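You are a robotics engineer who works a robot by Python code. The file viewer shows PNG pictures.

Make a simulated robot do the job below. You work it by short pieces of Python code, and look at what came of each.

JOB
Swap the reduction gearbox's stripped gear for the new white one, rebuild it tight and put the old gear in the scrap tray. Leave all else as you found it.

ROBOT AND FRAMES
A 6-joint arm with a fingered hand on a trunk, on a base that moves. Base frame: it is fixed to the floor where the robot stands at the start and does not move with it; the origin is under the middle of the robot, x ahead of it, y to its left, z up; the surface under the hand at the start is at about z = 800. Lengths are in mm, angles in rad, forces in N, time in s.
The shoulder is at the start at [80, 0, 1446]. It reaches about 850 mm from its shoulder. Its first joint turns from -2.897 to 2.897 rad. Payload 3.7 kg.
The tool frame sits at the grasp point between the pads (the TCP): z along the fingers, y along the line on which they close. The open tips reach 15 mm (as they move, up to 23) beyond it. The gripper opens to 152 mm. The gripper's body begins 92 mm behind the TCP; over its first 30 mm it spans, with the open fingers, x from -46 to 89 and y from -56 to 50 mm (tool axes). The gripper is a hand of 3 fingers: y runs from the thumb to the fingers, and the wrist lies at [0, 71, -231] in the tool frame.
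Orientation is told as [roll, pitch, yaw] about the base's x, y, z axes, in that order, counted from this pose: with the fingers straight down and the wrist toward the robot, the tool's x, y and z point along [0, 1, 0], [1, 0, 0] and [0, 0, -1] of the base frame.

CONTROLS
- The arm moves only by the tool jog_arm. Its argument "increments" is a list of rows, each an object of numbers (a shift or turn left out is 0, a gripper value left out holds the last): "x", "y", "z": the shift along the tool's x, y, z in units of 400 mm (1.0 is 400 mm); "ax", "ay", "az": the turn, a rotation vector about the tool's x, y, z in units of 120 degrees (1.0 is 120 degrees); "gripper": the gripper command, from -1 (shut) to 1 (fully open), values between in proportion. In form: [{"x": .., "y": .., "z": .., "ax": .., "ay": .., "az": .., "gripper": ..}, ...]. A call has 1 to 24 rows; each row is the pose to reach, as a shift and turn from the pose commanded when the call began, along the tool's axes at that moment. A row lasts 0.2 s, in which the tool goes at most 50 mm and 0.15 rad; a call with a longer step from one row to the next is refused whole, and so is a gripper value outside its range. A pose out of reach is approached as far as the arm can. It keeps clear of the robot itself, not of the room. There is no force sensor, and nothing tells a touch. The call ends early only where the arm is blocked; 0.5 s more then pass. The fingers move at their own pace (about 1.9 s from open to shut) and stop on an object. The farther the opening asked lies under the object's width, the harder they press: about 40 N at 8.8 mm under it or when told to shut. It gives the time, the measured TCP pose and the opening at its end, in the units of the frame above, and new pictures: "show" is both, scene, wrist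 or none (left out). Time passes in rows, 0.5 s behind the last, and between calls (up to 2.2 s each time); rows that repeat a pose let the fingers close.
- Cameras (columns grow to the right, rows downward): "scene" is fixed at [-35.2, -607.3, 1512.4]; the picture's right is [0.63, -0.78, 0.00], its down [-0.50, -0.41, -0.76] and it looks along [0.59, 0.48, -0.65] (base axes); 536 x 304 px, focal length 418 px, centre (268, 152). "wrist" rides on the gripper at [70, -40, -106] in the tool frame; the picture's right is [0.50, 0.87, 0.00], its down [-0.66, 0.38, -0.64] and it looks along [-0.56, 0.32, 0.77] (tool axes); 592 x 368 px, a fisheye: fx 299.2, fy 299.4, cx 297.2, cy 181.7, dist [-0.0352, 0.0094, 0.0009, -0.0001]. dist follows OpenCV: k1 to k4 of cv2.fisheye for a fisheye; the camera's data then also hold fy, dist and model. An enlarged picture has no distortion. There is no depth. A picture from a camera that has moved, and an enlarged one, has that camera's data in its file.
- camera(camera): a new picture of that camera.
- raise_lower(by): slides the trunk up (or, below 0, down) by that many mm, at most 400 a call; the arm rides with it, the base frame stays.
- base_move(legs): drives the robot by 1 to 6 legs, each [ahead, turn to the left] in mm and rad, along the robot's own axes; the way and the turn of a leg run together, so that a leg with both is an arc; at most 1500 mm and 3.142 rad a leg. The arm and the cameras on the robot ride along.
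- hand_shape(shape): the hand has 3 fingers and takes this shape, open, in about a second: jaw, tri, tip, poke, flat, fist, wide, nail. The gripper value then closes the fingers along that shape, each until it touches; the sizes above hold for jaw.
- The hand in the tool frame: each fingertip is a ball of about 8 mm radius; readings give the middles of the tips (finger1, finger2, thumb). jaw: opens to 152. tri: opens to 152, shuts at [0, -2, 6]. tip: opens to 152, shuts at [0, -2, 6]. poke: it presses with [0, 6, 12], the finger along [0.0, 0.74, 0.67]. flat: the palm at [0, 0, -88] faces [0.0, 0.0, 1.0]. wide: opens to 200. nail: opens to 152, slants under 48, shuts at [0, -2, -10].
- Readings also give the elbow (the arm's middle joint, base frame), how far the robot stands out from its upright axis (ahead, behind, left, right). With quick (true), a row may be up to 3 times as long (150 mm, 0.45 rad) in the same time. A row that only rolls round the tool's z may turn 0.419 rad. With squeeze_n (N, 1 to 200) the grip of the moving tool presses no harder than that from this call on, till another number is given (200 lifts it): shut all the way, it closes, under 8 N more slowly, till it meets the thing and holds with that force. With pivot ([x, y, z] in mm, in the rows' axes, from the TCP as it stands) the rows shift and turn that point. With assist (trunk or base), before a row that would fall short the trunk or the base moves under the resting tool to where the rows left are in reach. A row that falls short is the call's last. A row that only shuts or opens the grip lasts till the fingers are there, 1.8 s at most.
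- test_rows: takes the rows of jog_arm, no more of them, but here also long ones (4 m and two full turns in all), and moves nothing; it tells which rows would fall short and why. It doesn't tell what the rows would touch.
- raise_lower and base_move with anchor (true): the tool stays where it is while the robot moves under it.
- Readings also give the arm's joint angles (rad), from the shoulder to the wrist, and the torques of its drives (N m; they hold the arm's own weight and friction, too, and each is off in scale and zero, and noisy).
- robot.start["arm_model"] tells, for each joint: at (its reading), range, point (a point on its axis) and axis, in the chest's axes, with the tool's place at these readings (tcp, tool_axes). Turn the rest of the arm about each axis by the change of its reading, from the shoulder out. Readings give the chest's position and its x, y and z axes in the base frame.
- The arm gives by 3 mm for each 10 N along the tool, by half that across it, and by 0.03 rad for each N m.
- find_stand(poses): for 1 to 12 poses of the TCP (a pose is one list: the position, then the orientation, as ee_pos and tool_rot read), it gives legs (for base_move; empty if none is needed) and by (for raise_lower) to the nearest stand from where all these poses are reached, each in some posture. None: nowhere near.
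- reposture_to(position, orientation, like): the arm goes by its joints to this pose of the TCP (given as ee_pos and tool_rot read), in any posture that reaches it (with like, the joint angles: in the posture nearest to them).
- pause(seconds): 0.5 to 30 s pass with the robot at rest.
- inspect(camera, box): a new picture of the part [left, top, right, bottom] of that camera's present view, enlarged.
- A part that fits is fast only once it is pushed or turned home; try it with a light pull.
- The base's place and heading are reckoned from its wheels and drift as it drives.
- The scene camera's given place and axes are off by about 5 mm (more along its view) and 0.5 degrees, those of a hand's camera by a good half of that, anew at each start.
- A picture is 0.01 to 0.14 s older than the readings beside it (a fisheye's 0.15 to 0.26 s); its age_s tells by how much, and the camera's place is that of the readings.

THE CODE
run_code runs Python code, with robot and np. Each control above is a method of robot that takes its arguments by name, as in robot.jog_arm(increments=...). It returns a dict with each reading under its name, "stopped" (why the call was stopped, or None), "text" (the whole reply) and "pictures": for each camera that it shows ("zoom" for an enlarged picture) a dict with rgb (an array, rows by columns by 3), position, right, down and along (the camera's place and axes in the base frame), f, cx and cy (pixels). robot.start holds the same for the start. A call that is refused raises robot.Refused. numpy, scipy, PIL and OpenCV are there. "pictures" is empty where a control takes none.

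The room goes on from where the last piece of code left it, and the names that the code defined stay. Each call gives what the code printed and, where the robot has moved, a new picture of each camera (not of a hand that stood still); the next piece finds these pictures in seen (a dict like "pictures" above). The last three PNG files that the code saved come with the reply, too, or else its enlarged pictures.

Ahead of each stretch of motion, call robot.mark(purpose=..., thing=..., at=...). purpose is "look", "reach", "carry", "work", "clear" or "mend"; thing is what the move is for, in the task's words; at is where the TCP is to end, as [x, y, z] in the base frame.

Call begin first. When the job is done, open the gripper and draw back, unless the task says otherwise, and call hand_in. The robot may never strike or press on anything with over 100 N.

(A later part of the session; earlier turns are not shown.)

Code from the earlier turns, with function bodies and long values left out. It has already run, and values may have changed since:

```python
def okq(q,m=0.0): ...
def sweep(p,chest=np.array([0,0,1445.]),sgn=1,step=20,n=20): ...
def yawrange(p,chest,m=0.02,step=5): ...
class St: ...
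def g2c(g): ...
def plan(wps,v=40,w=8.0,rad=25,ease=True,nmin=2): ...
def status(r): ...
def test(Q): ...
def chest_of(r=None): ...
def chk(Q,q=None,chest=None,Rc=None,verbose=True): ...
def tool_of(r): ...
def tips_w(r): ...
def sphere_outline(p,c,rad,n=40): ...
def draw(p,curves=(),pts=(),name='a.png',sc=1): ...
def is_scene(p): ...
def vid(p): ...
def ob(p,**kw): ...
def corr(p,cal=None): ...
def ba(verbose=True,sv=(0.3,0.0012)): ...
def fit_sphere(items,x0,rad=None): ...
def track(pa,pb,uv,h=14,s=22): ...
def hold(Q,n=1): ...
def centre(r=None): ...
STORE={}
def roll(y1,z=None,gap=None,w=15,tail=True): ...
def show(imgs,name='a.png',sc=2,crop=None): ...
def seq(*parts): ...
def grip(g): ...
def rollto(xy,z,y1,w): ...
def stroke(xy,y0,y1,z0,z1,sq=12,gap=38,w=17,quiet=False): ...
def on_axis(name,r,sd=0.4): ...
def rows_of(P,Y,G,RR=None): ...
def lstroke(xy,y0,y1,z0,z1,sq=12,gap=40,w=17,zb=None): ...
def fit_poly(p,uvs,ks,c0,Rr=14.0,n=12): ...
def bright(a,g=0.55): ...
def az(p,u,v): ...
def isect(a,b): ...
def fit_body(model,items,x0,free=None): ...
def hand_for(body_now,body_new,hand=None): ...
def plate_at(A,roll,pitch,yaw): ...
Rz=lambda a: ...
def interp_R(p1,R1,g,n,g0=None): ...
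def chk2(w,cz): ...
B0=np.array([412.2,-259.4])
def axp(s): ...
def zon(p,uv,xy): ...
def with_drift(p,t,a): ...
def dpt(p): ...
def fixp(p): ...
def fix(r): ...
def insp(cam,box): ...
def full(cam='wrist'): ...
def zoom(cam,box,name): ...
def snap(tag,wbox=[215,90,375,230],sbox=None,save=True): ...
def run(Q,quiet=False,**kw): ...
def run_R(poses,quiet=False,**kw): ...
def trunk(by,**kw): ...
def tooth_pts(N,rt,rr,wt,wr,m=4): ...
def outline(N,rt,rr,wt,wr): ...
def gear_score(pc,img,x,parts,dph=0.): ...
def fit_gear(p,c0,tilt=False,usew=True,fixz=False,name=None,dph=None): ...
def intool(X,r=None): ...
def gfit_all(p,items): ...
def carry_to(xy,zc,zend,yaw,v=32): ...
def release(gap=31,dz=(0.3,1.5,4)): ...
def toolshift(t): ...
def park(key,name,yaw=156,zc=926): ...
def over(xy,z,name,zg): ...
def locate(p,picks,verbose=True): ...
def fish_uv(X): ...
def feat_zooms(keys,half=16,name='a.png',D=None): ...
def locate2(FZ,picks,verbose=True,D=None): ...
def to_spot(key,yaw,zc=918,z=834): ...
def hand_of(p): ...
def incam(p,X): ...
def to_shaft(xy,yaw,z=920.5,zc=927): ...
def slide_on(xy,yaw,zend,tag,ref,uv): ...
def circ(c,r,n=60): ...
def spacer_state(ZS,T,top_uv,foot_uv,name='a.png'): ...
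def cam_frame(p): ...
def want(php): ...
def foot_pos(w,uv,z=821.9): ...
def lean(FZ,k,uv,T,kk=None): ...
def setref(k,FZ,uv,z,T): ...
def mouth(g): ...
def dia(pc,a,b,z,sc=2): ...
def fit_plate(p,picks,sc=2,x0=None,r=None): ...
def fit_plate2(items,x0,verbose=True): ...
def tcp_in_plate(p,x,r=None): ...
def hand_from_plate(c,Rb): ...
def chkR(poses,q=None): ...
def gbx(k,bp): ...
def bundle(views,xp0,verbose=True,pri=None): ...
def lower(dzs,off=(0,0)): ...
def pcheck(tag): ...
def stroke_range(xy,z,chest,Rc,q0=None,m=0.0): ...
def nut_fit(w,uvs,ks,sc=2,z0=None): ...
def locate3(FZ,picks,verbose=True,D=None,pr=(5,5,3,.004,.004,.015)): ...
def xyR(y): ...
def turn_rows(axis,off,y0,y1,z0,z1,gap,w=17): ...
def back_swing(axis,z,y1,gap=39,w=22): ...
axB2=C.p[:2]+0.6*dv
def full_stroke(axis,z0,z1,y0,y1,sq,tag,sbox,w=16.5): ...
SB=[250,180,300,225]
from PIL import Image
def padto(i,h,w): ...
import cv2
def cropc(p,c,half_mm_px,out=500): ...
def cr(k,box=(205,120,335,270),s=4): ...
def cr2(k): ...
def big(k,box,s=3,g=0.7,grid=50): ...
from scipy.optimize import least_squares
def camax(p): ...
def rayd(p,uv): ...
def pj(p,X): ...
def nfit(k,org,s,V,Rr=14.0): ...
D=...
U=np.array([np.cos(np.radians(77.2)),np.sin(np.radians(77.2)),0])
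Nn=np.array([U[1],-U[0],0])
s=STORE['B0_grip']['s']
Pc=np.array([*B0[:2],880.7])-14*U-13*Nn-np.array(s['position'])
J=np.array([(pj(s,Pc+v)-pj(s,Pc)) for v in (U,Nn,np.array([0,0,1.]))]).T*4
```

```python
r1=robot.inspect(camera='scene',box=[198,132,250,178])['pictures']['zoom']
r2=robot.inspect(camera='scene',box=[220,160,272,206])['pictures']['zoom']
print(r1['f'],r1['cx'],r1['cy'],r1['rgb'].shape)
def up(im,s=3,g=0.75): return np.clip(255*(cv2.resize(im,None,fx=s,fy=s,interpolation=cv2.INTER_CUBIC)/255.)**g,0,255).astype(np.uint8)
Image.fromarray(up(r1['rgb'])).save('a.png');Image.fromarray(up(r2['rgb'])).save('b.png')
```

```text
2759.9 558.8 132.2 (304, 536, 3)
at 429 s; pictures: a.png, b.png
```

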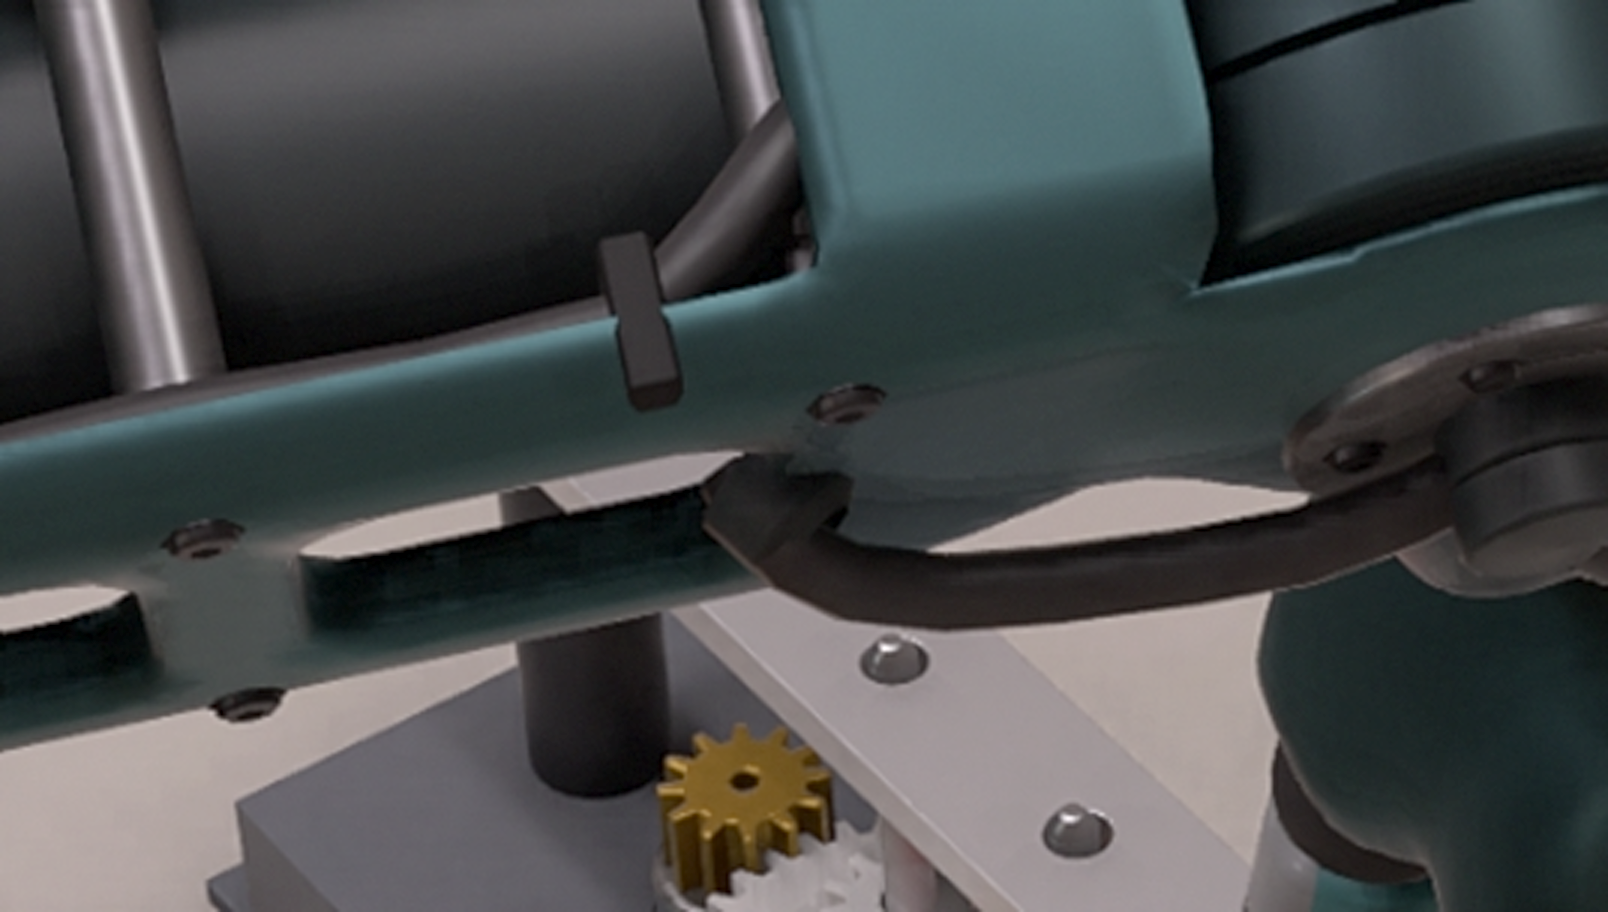

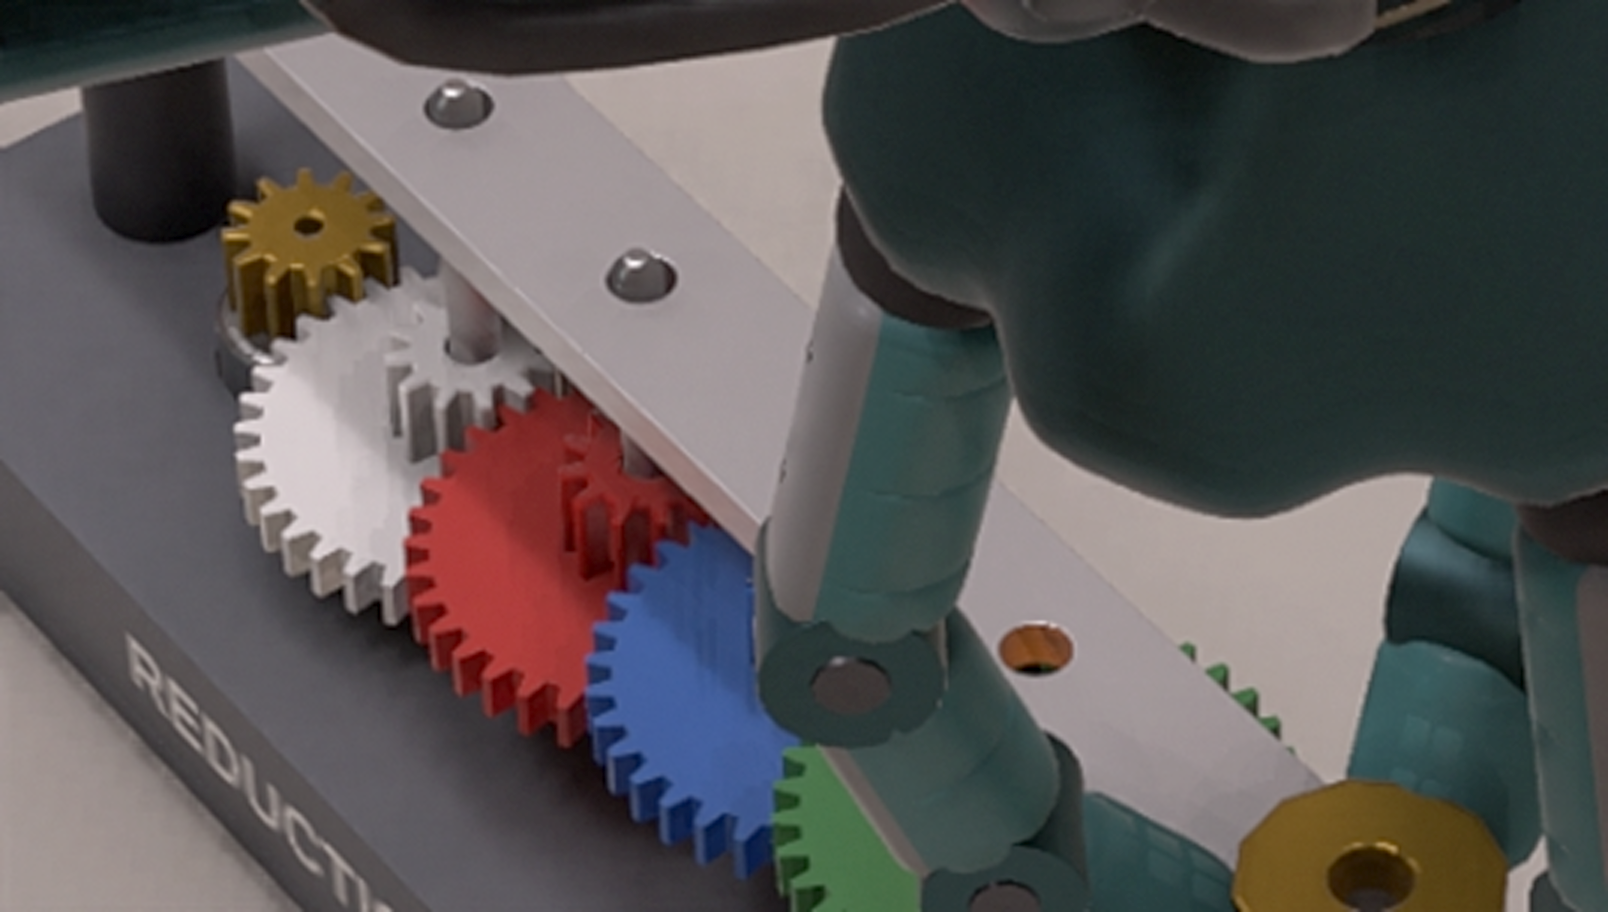

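```python
robot.mark(purpose="reach",thing="gearbox nut (regrip for the next stroke)",at=[410.7,-257.4,904.4])
Q=[np.array([*axB2,901.0,-167,39]),np.array([*axB2,903.0,-165,39]),np.array([*axB2,904.4,-160,39])]
Q+=list(turn_rows(axB2,np.zeros(2),-160,139,904.4,904.4,39,22))
Q=hold(np.array(Q),1);print(len(Q));chk(Q,verbose=False)
run(Q)
robot.mark(purpose="work",thing="gearbox nut (screw it down)",at=[410.7,-257.4,904.2])
g5,e5=full_stroke(axB2,904.4,904.2,139,-43,13,'N1_s5',SB)
```

```text
19
t 432.7 pos [410.2, -255.8, 907.8] rot [ -0.11   0.4  139.16] gap 40.6 stopped None | err [-0.5   1.63  3.4 ]
  tips [[24.3, 13.6, 7.1], [-24.5, 15.0, 6.1], [-0.2, -28.2, 5.7]] q [-0.497, 0.169, 0.0, 1.501, -0.195, -0.991, -2.838] tq [-2.2, 9.92, -1.17, 5.9, 0.05, 0.55, 0.23] chest [-9.4, 14.1, 1477.0]
t 437.4 pos [412.2, -256.4, 905.0] rot [  0.34  -0.11 -43.16] gap 21.6 stopped None | err [1.5  1.03 0.8 ]
  tips [[16.3, 8.6, 6.6], [-17.0, 10.4, 6.2], [-0.8, -19.5, 5.6]] q [-0.419, 0.73, 0.0, 0.55, 0.152, -1.96, 0.22] tq [-1.7, 14.24, -1.28, 4.03, -0.04, -1.04, 0.51] chest [-9.0, 14.4, 1475.4]
at 437 s; pictures: scene, wrist, 754_zoom.png, 756_zoom.png, 757_zoom.png
```

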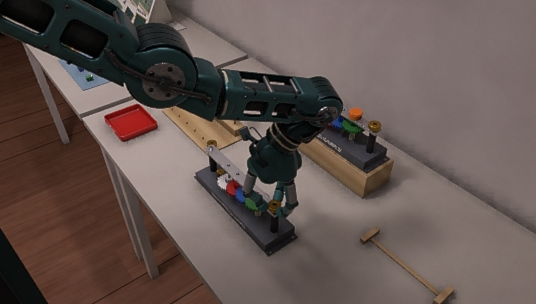

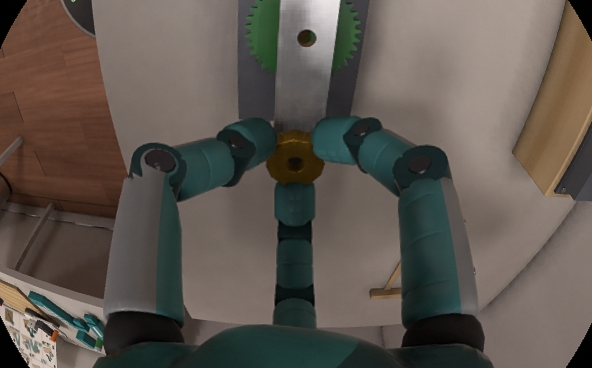

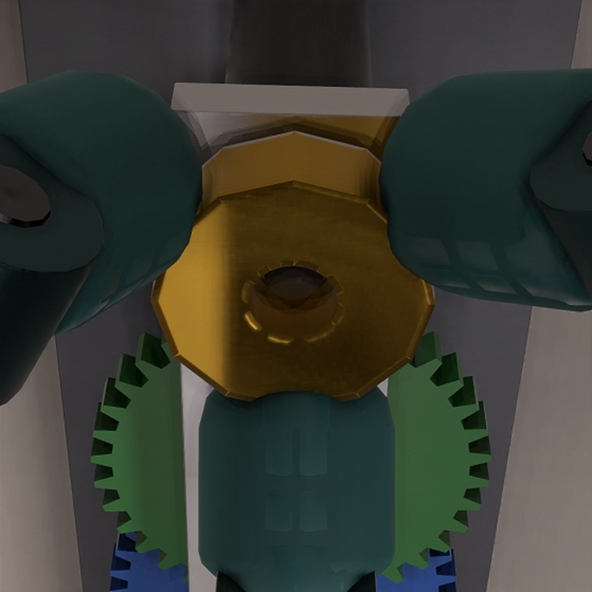

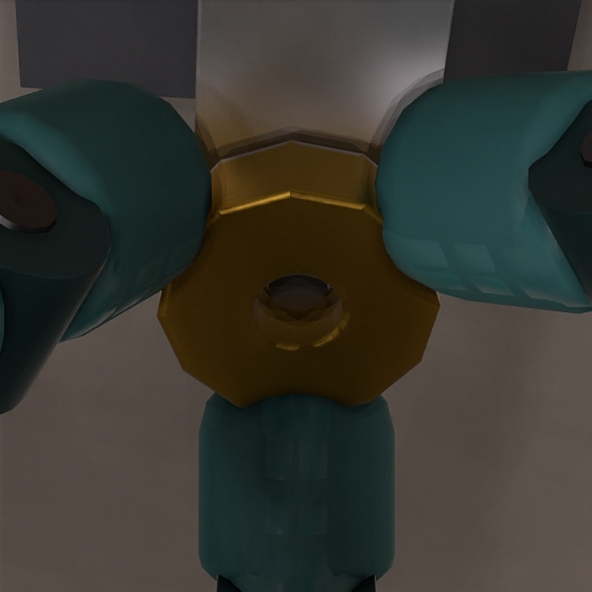

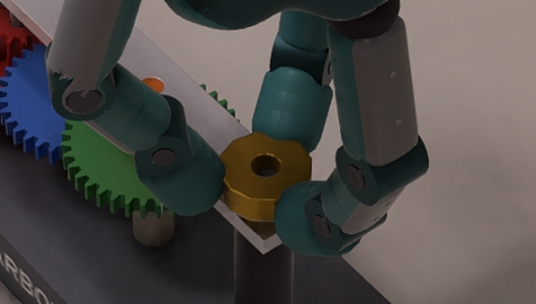

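```python
Image.fromarray(np.hstack([cr('B0_grip'),cr('N1_t1'),cr('N1_s5e')])).save('a.png')
def bore(k):
    im=STORE[k]['s']['rgb'].astype(float);return im
def outline_shift(k):
    # top-face mask centroid of the bore (dark/other than the brass top)
    im=STORE[k]['s']['rgb'][148:184,246:286].astype(float)
    ref=np.median(np.concatenate([im[0:3].reshape(-1,3),im[-3:].reshape(-1,3)]),0)
    d=np.linalg.norm(im-ref,axis=2);m=(d>14)
    import scipy.ndimage as ni
    m=ni.binary_fill_holes(ni.binary_closing(m));m=ni.binary_opening(m,iterations=2)
    ys,xs=np.nonzero(m);return round(xs.mean()+246,2),round(ys.mean()+148,2),m.sum()
for k in ['B0_grip','N1_o4','N1_s4e','N1_s4b','N1_o5','N1_t1','N1_s5e']: print(k,outline_shift(k))
```

```text
B0_grip (np.float64(266.4), np.float64(164.51), np.int64(684))
N1_o4 (np.float64(265.6), np.float64(161.51), np.int64(614))
N1_s4e (np.float64(263.76), np.float64(161.8), np.int64(720))
N1_s4b (np.float64(262.83), np.float64(166.24), np.int64(801))
N1_o5 (np.float64(265.32), np.float64(163.53), np.int64(622))
N1_t1 (np.float64(266.17), np.float64(163.32), np.int64(631))
N1_s5e (np.float64(266.56), np.float64(165.69), np.int64(683))
at 437 s; pictures: a.png
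```

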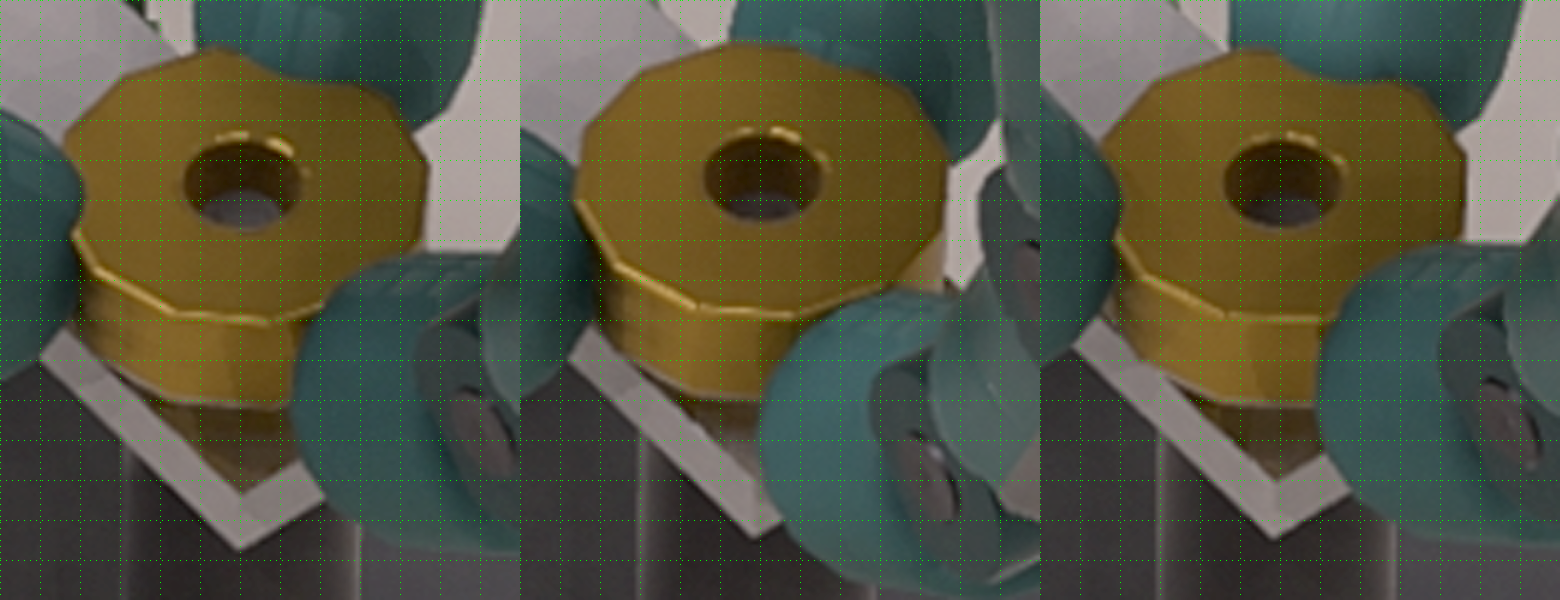

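```python
robot.mark(purpose="reach",thing="gearbox nut (regrip past the plate's edge)",at=[410.7,-257.4,904.4])
Q=[np.array([*axB2,904.6,-43,37]),np.array([*axB2,905.2,-48,37])]
Q+=list(turn_rows(axB2,np.zeros(2),-48,-104,905.2,904.4,37,17))
Q=hold(np.array(Q),1);run(Q)
robot.mark(purpose="work",thing="gearbox nut (screw it tight)",at=[410.7,-257.4,904.0])
g6,e6=full_stroke(axB2,904.4,904.2,-104,-160,20,'N1_s6',SB,11)
```

```text
t 440.0 pos [410.5, -256.8, 906.9] rot [   0.11    0.06 -104.12] gap 37.5 stopped None | err [-0.2   0.63  2.5 ]
  tips [[22.4, 13.4, 6.9], [-23.7, 13.4, 6.3], [-0.1, -27.6, 6.4]] q [-0.302, 0.487, 0.0, 1.009, 0.648, -1.772, 1.206] tq [-2.18, 12.94, -1.27, 5.4, 0.68, -0.35, 0.2] chest [-9.1, 14.7, 1475.5]
t 443.8 pos [410.0, -257.1, 905.5] rot [   0.23    0.11 -159.53] gap 23.1 stopped None | err [-0.7   0.33  1.3 ]
  tips [[15.8, 9.7, 5.5], [-14.9, 8.7, 4.6], [0.3, -18.8, 6.1]] q [-0.316, 0.251, 0.0, 1.381, 0.604, -1.262, 2.063] tq [-2.48, 11.64, -1.2, 6.59, 0.69, 0.69, 0.39] chest [-10.6, 13.8, 1476.6]
at 444 s; pictures: scene, wrist, 761_zoom.png, 763_zoom.png, 764_zoom.png
```

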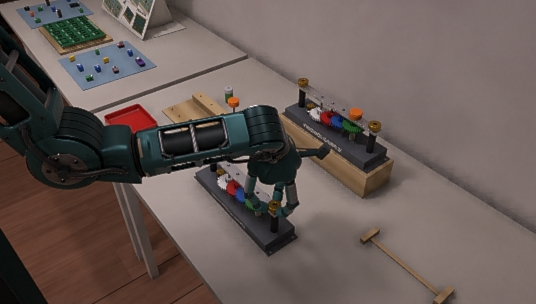

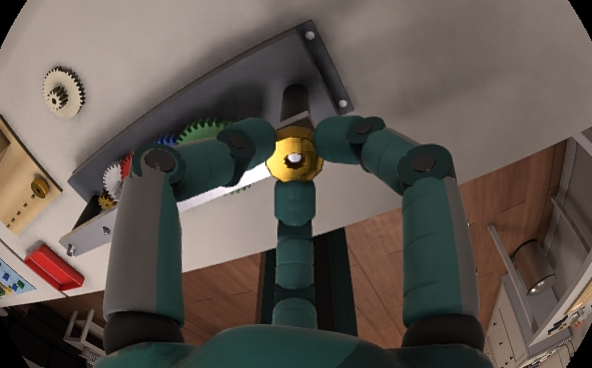

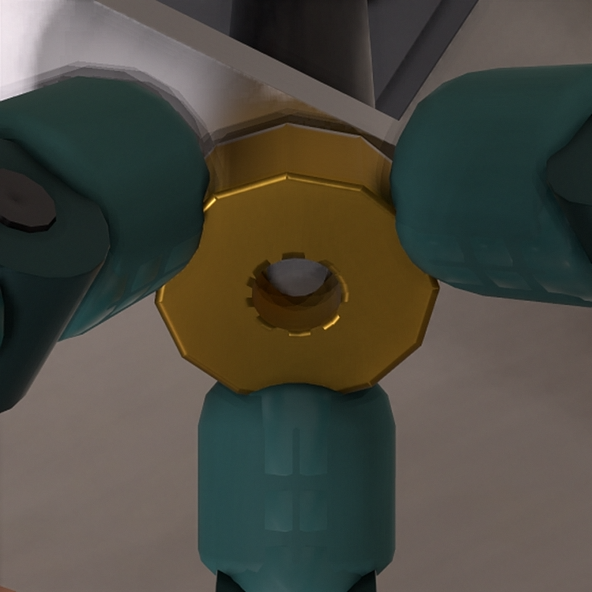

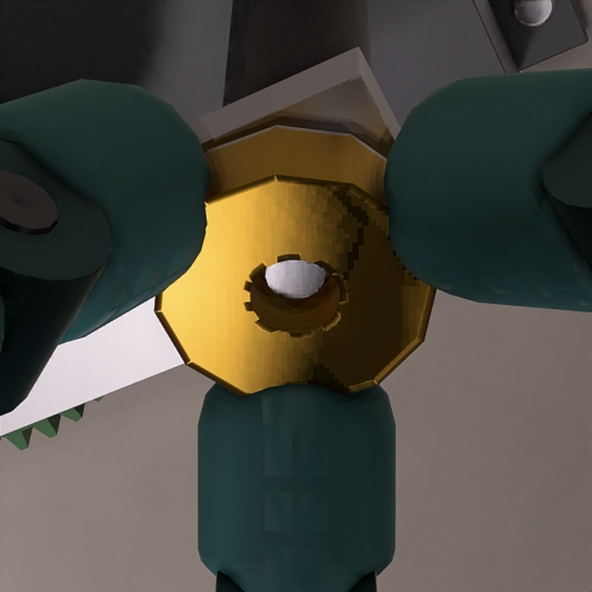

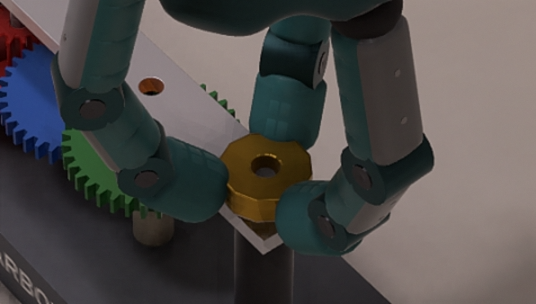

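```python
Q=hold(turn_rows(axB2,np.zeros(2),-160,-196,904.2,904.2,0,10),1);run(Q)
snap('N1_s6f',wbox=[235,100,355,220],sbox=SB)
```

```text
t 445.6 pos [412.7, -256.1, 906.7] rot [ -0.06   0.4  164.37] gap 22.7 stopped None | err [2.   1.33 2.5 ]
  tips [[17.2, 10.5, 6.2], [-14.9, 8.7, 4.6], [0.3, -16.5, 4.8]] q [-0.412, 0.173, 0.0, 1.494, 0.211, -0.99, 2.815] tq [-1.25, 9.79, -1.54, 6.67, -0.55, 0.29, 0.16] chest [-8.5, 14.4, 1474.9]
at 446 s; pictures: scene, wrist, a.png, b.png
```

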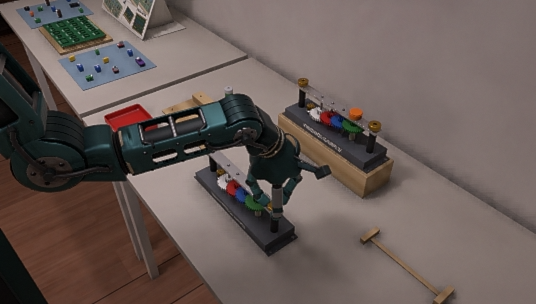

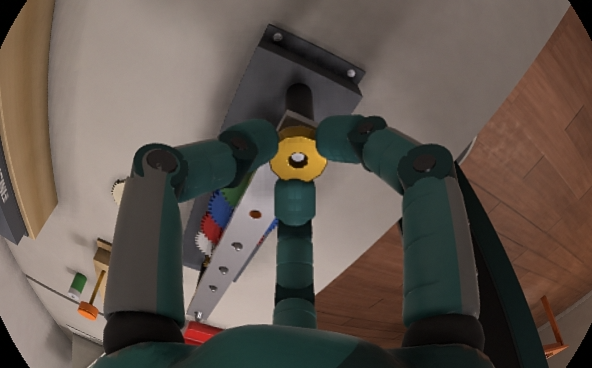

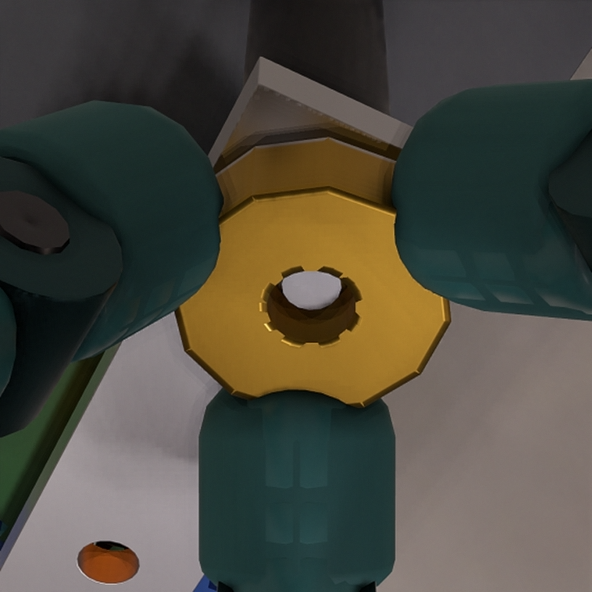

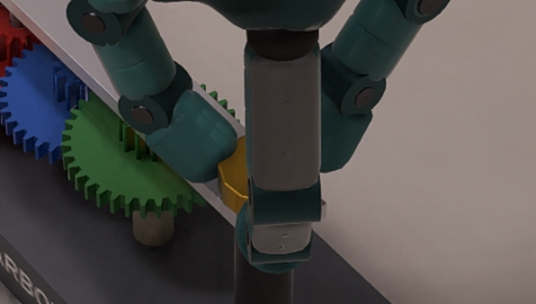

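```python
robot.mark(purpose="reach",thing="gearbox nut (firm regrip)",at=[410.7,-257.4,903.5])
Q=[np.array([*axB2,904.6,-196,37]),np.array([*axB2,905.0,-191,37])]
Q+=list(turn_rows(axB2,np.zeros(2),-191,-112,905.0,904.2,37,19))
Q+=[np.array([*axB2,903.4,-112,37])]
Q=hold(np.array(Q),1);run(Q)
robot.mark(purpose="work",thing="gearbox nut (screw it tight)",at=[410.7,-257.4,903.2])
g7,e7=full_stroke(axB2,903.4,903.2,-112,-158,30,'N1_s7',SB,9)
```

```text
t 448.6 pos [410.8, -256.9, 904.6] rot [   0.      0.11 -111.97] gap 37.6 stopped None | err [0.1  0.53 1.2 ]
  tips [[23.0, 13.3, 6.2], [-23.6, 14.5, 5.8], [0.4, -27.3, 6.4]] q [-0.293, 0.454, 0.0, 1.063, 0.675, -1.709, 1.319] tq [-2.31, 13.15, -1.32, 5.33, 0.62, -0.16, 0.29] chest [-9.6, 13.9, 1475.9]
t 452.0 pos [408.7, -258.4, 905.0] rot [   0.11    0.34 -157.12] gap 23.3 stopped None | err [-2.   -0.97  1.8 ]
  tips [[14.8, 7.6, 5.1], [-14.1, 7.7, 4.7], [-0.2, -19.5, 6.5]] q [-0.305, 0.26, 0.0, 1.367, 0.623, -1.288, 2.014] tq [-3.84, 11.22, -1.47, 6.01, 1.43, 0.77, 0.81] chest [-11.3, 12.8, 1475.8]
at 452 s; pictures: scene, wrist, 772_zoom.png, 774_zoom.png, 775_zoom.png
```

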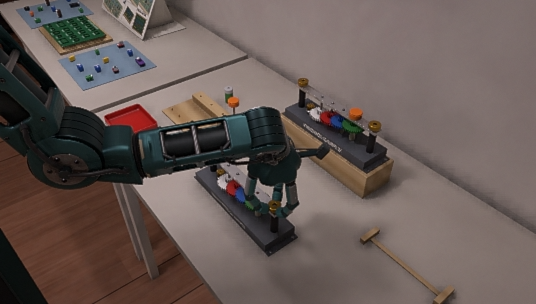

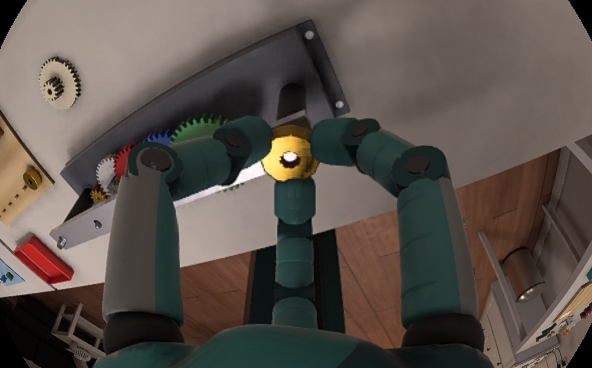

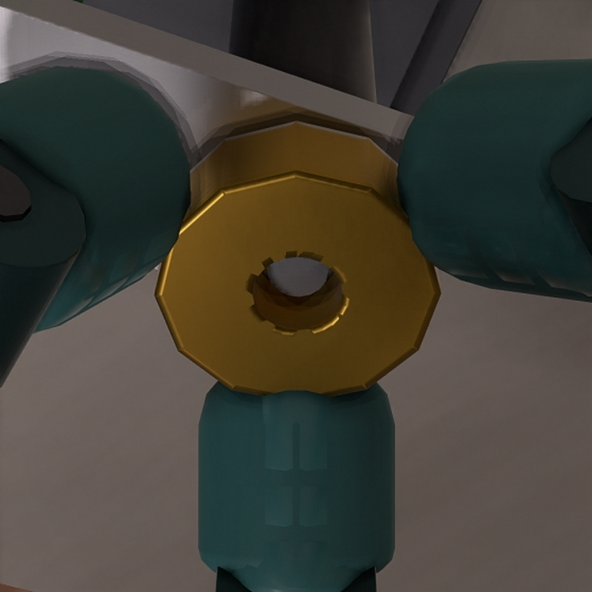

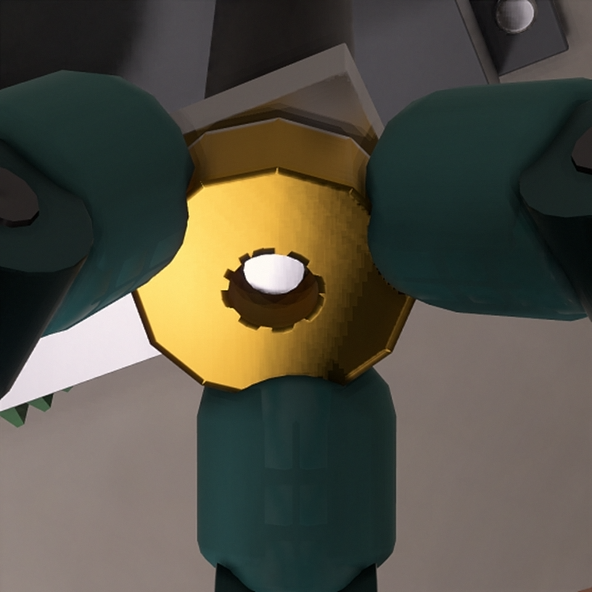

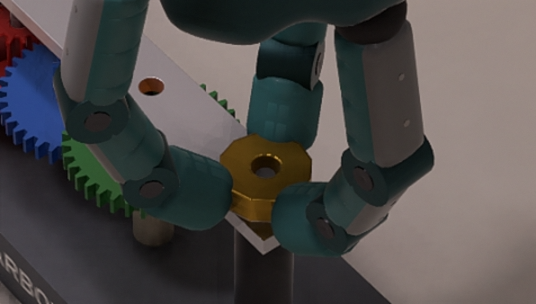

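```python
def unwrap(k,uv,rng=None,key='w',r0=3.2,r1=15.5,W=1440):
    p=STORE[k][key];d=rayd(p,uv);d=d/np.linalg.norm(d)*(rng or 140)
    a=np.radians(np.arange(W)*360/W);rr=np.concatenate([np.linspace(r0,6.2,70),np.linspace(12,r1,45)])
    X=d[None,None,:]+rr[:,None,None]*np.stack([np.cos(a),np.sin(a),0*a],-1)[None]
    c=X@camax(p).T;mu=(p['cx']+p['f']*c[...,0]/c[...,2]).astype(np.float32);mv=(p['cy']+p['f']*c[...,1]/c[...,2]).astype(np.float32)
    o=cv2.remap(p['rgb'],mu,mv,cv2.INTER_CUBIC).astype(float)
    o=np.clip(255*(o/np.percentile(o,98))**0.6,0,255).astype(np.uint8).copy()
    o[:6,::W//12]=(0,255,0);cv2.putText(o,k,(4,110),0,0.5,(255,255,255),1);return o
L=[('B0_open',(305,311),141),('N1_s6g',(298,293),141),('N1_s6e',(295,295),141),('N1_s6f',(312,306),141),('N1_s7g',(298,292),140),('N1_s7e',(274,289),141)]
Image.fromarray(np.vstack([unwrap(*l) for l in L])).save('a.png')
Image.fromarray(np.hstack([cr('B0_grip'),cr('N1_s6e'),cr('N1_s7e')])).save('b.png')
```

```text
at 452 s; pictures: a.png, b.png
```

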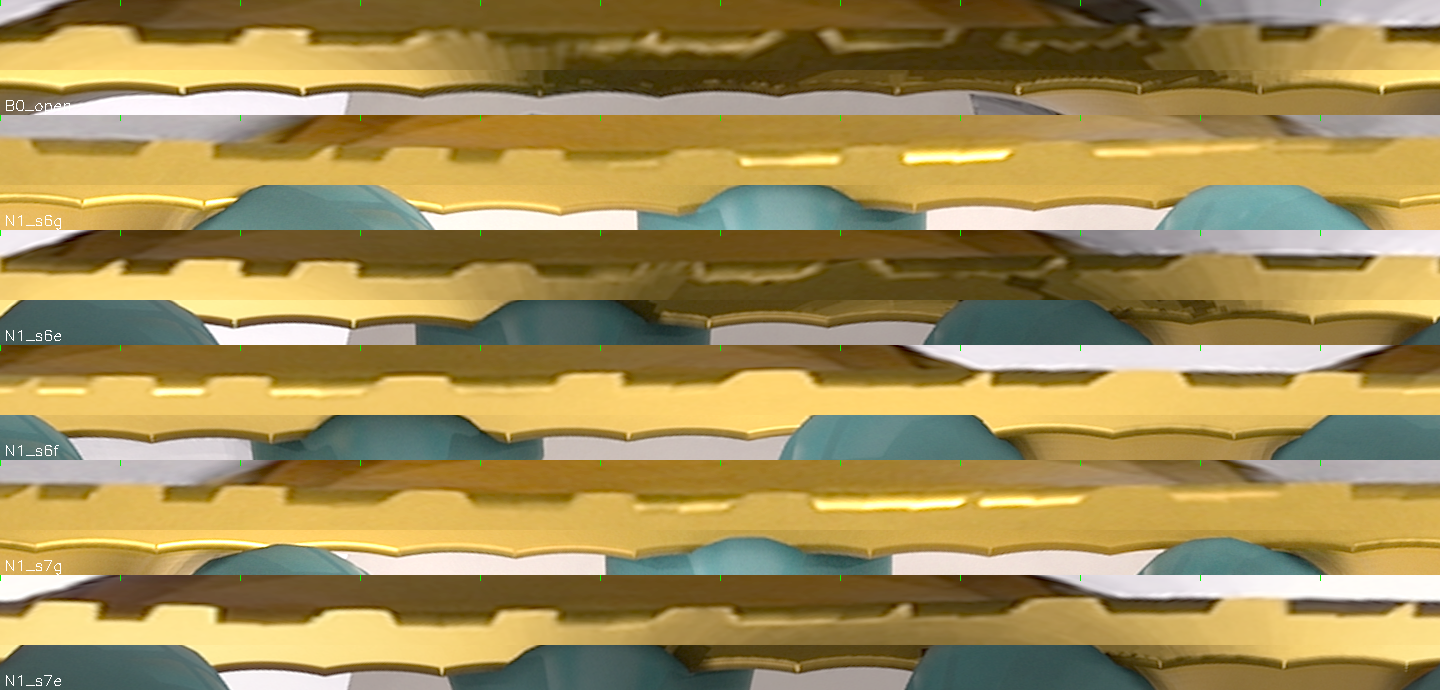

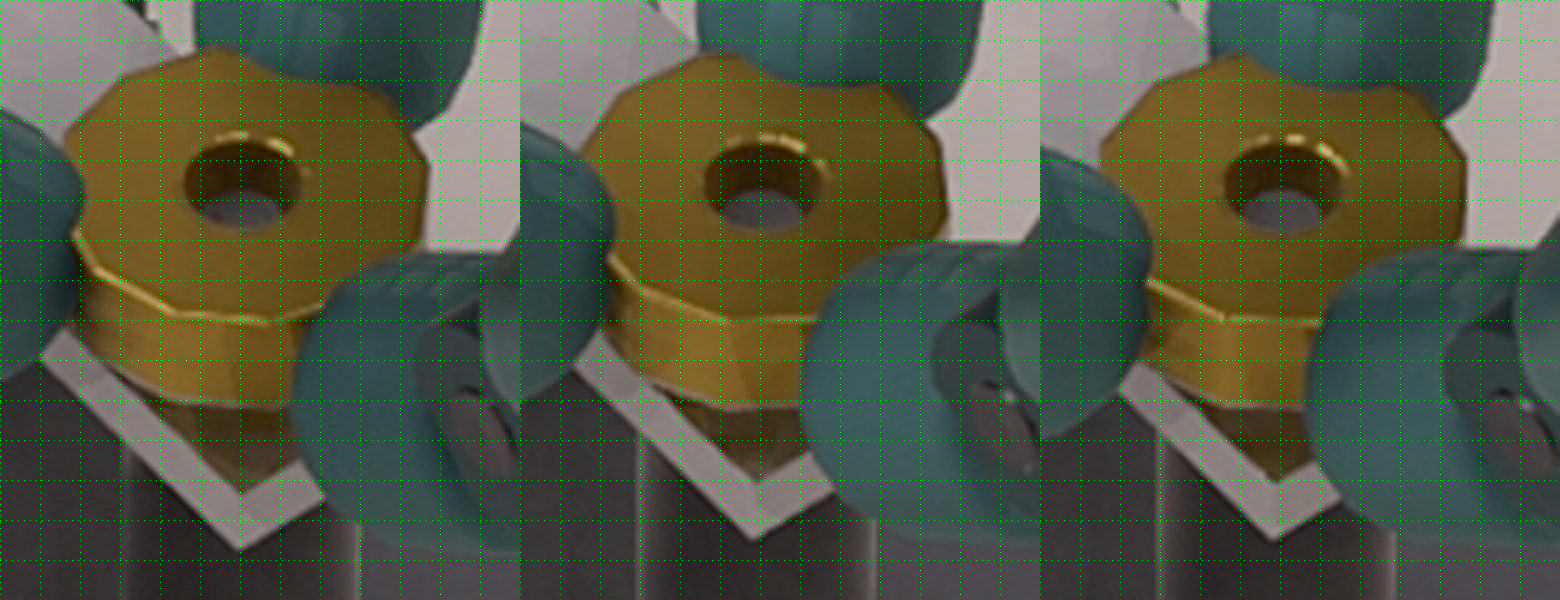

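```python
for k in ['A1_open','A2_grip','A2_end','A2_open','A3_end','B0_open','B0_grip','B0_break','B0_end','N1_s7g','N1_s7e']:
    r=STORE[k]['r'];print(k,r['time_s'],r['ee_pos'],round(np.degrees(r['tool_rot'][2]),1),r['finger_gap'],r['joint torques'],r['fingertips'])
ims=[cv2.resize(STORE[k]['w']['rgb'],(500,500)) for k in ['A2_grip','A2_end','A2_open','B0_grip','B0_break','B0_end']]
Image.fromarray(np.vstack([np.hstack(ims[:3]),np.hstack(ims[3:])])).save('a.png')
```

```text
A1_open 14.0 [463.8, -31.8, 908.4] 59.8 41.9 [-2.24, 11.59, -1.61, 4.79, -0.4, -0.29, 0.23] [[24.5, 14.0, 6.8], [-24.8, 13.9, 6.2], [0.7, -29.0, 6.5]]
A2_grip 15.6 [462.7, -32.8, 905.6] 56.0 23.4 [-2.72, 12.63, -1.03, 4.87, -0.21, -0.29, 0.3] [[16.3, 9.5, 6.3], [-16.9, 9.1, 5.7], [0.2, -19.2, 5.9]]
A2_end 17.9 [464.9, -31.8, 906.3] 166.0 23.8 [-2.47, 6.34, -1.1, 5.68, 0.39, -0.11, 0.29] [[16.3, 9.5, 6.3], [-16.9, 9.9, 4.3], [0.2, -19.2, 5.9]]
A2_open 21.3 [463.4, -31.8, 905.0] 55.9 37.7 [-2.65, 12.66, -1.32, 4.9, -0.33, -0.28, 0.22] [[24.0, 13.9, 6.0], [-24.5, 14.0, 6.3], [-1.0, -26.6, 5.9]]
A3_end 24.1 [464.8, -31.2, 905.8] 166.0 31.6 [-2.11, 8.3, -1.79, 6.74, 0.12, 0.74, 0.23] [[17.4, 10.2, 4.8], [-15.5, 8.8, 3.6], [-0.2, -18.8, 3.6]]
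B0_open 121.1 [413.0, -259.8, 906.4] -162.9 40.5 [-3.39, 10.63, -0.93, 6.21, 0.63, 0.25, 0.24] [[25.0, 14.6, 5.3], [-25.6, 13.8, 5.5], [0.4, -29.3, 5.6]]
B0_grip 122.6 [413.1, -259.9, 904.4] -162.5 21.1 [-2.6, 12.01, -1.48, 5.76, 0.84, 0.17, 0.31] [[18.5, 10.0, 5.7], [-17.0, 9.2, 5.8], [-0.4, -17.1, 5.4]]
B0_break 124.1 [413.0, -259.7, 904.4] -119.9 21.0 [-1.99, 15.15, -1.25, 5.96, 0.16, 0.22, 0.09] [[16.7, 10.5, 6.0], [-17.0, 9.2, 5.8], [-0.4, -17.1, 5.4]]
B0_end 128.1 [414.3, -262.3, 907.2] 130.1 21.3 [-1.58, 9.05, -1.21, 5.81, 0.0, 0.01, 0.26] [[16.7, 10.5, 6.0], [-16.4, 10.1, 5.8], [-0.4, -17.1, 5.4]]
N1_s7g 450.1 [410.7, -257.2, 904.5] -112.1 23.2 [-3.76, 12.81, -1.59, 5.52, 1.11, -0.06, 0.29] [[18.2, 10.2, 7.2], [-14.8, 9.4, 5.1], [0.2, -18.9, 6.0]]
N1_s7e 452.0 [408.7, -258.4, 905.0] -157.1 23.3 [-3.84, 11.22, -1.47, 6.01, 1.43, 0.77, 0.81] [[14.8, 7.6, 5.1], [-14.1, 7.7, 4.7], [-0.2, -19.5, 6.5]]
at 452 s; pictures: a.png
```

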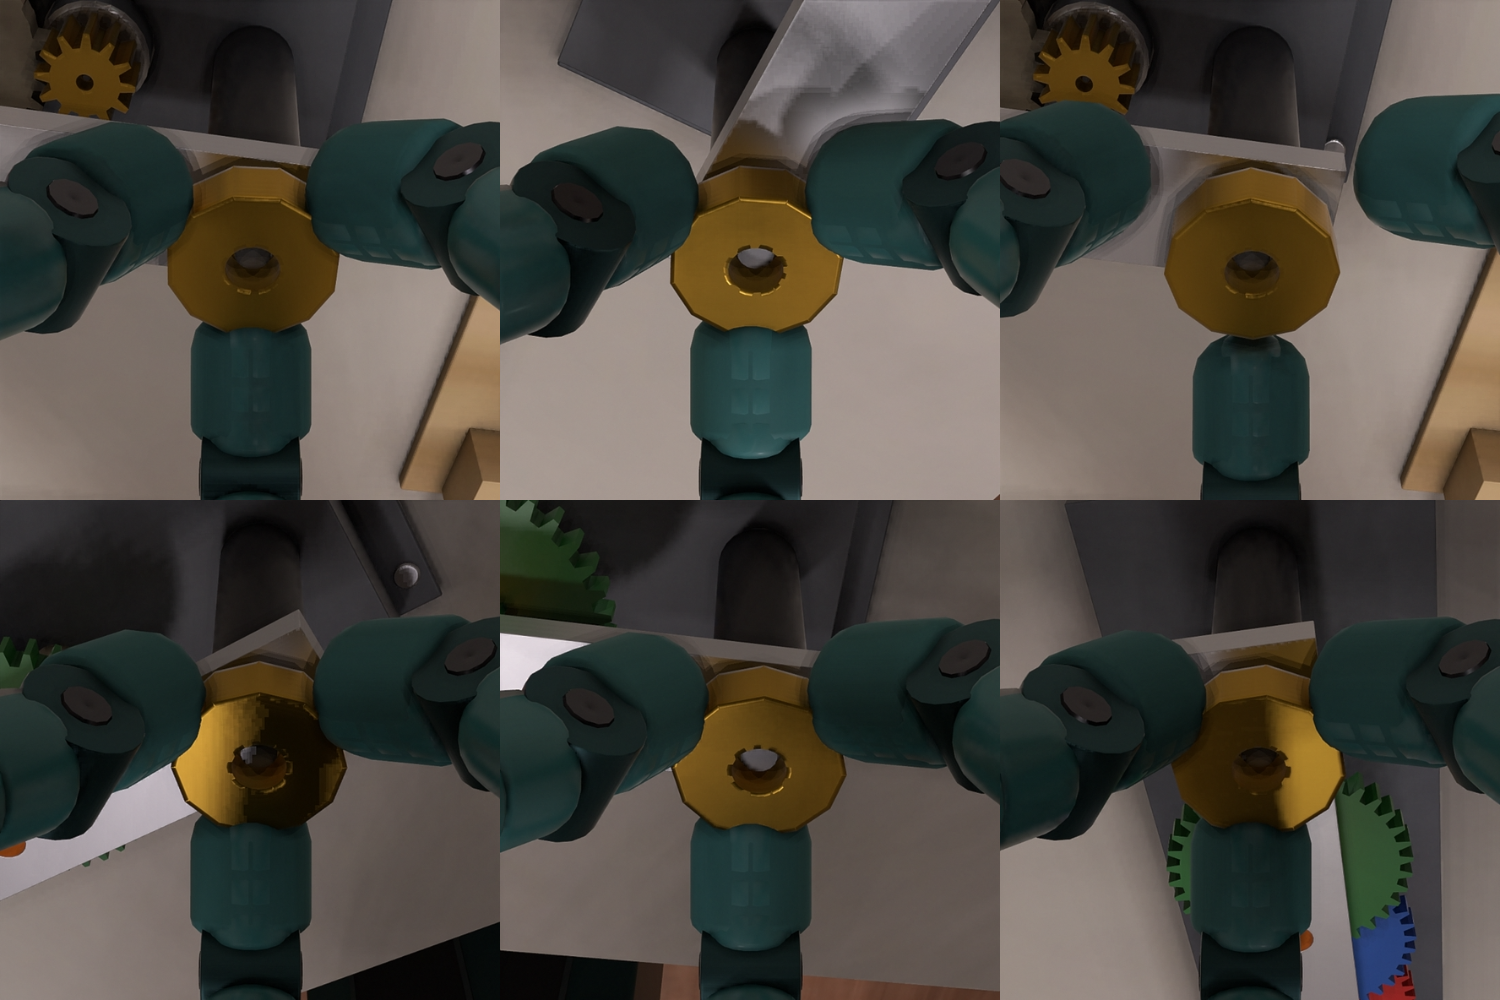

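```python
run(np.array([[*axB2,903.3,-163,0],[*axB2,903.4,-169,0],[*axB2,903.4,-173,0],[*axB2,903.4,-173,0]]))
snap('N1_s7f',wbox=[235,100,355,220],sbox=SB)
```

```text
t 453.3 pos [408.7, -257.2, 904.8] rot [   0.17    0.4  -171.9 ] gap 23.4 stopped None | err [-2.    0.23  1.4 ]
  tips [[14.8, 7.6, 5.1], [-14.1, 7.7, 4.7], [0.0, -21.2, 5.8]] q [-0.337, 0.211, 0.0, 1.435, 0.51, -1.148, 2.286] tq [-3.5, 11.91, -1.3, 6.18, 1.16, 1.34, 0.72] chest [-11.6, 13.1, 1475.8]
at 453 s; pictures: scene, wrist, a.png, b.png
```

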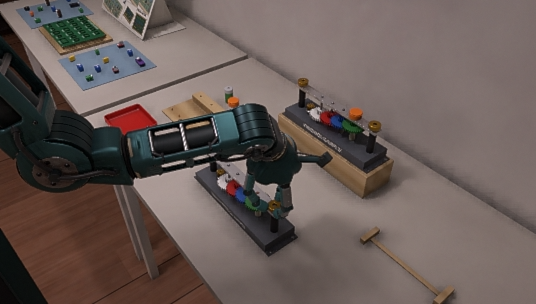

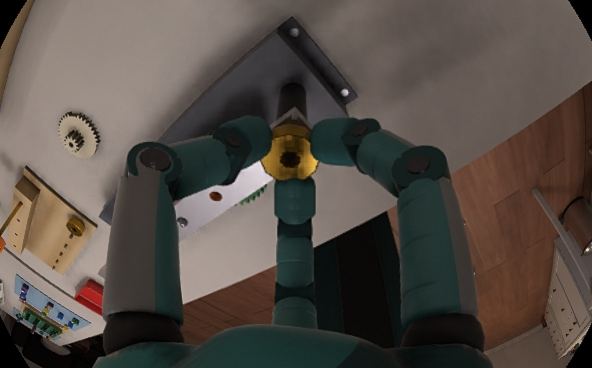

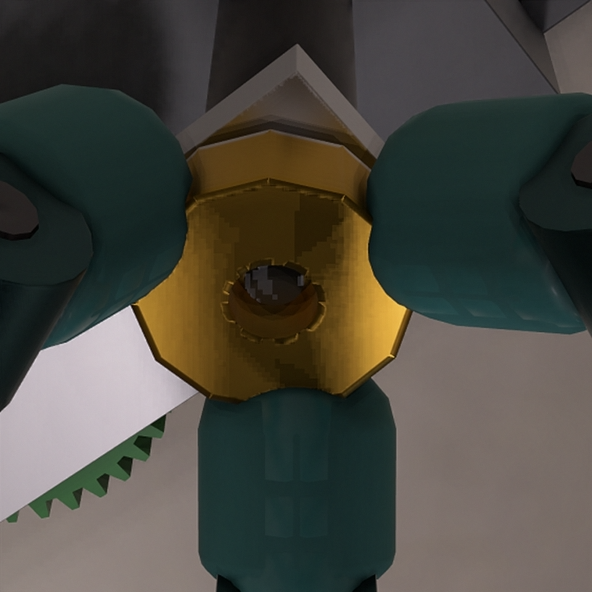

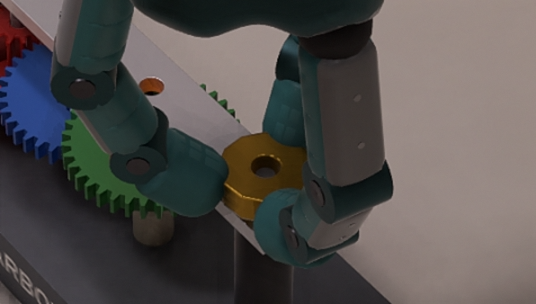

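```python
run(np.array([[*axB2,903.7,-179,0],[*axB2,904.0,-186,0],[*axB2,904.0,-192,0],[*axB2,904.0,-196,0],[*axB2,904.0,-196,0]]))
snap('N1_s7h',wbox=[235,100,355,220],sbox=SB)
```

```text
t 454.8 pos [412.1, -259.3, 905.8] rot [ -0.06   0.4  164.14] gap 24.4 stopped None | err [ 1.4  -1.87  1.8 ]
  tips [[14.9, 9.1, 6.0], [-16.6, 10.5, 5.9], [0.7, -16.1, 4.3]] q [-0.408, 0.176, 0.0, 1.489, 0.211, -0.988, 2.813] tq [-3.37, 8.09, -1.39, 5.65, 0.83, -0.23, 0.83] chest [-8.2, 12.5, 1476.6]
at 455 s; pictures: scene, wrist, a.png, b.png
```

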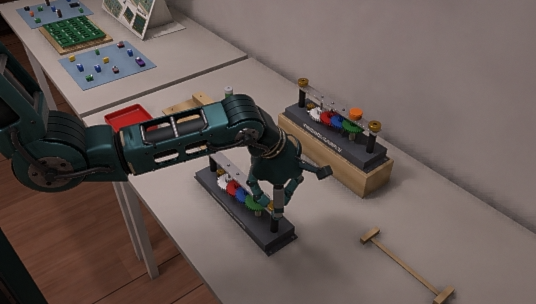

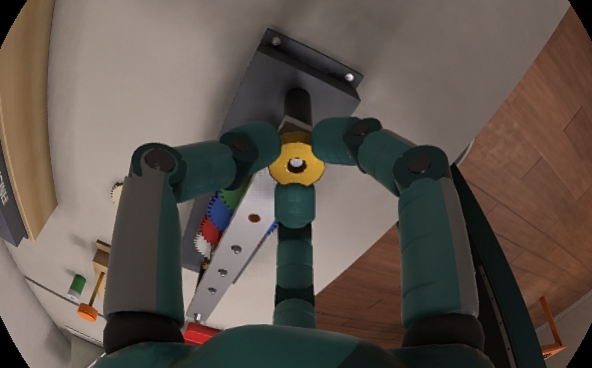

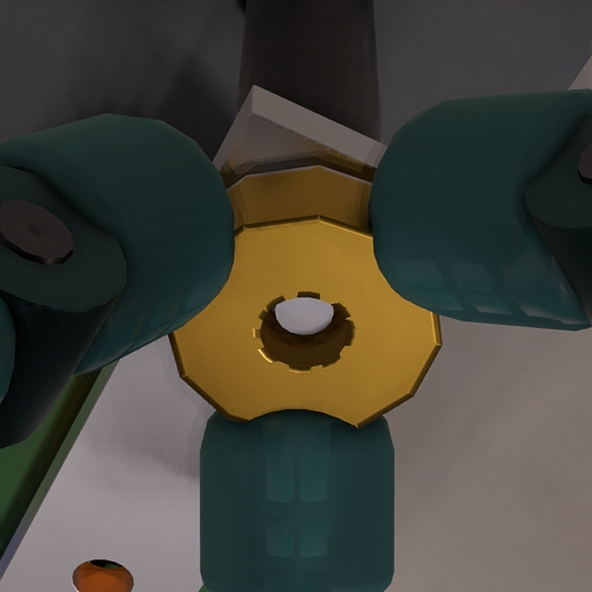

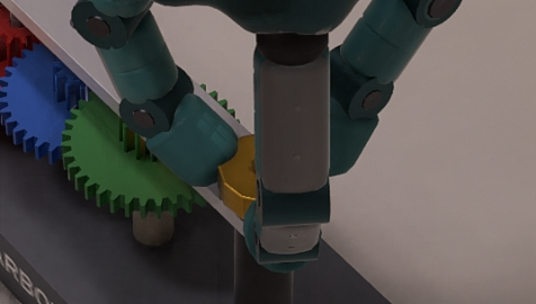

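```python
L=[('B0_open',(305,311),141),('N1_s6f',(312,306),141),('N1_s7g',(298,292),140),('N1_s7e',(274,289),141),('N1_s7f',(274,302),141),('N1_s7h',(304,332),141)]
Image.fromarray(np.vstack([unwrap(*l) for l in L])).save('a.png')
Image.fromarray(np.hstack([cr('B0_grip'),cr('N1_s7e'),cr('N1_s7f')])).save('b.png')
```

```text
at 455 s; pictures: a.png, b.png
```

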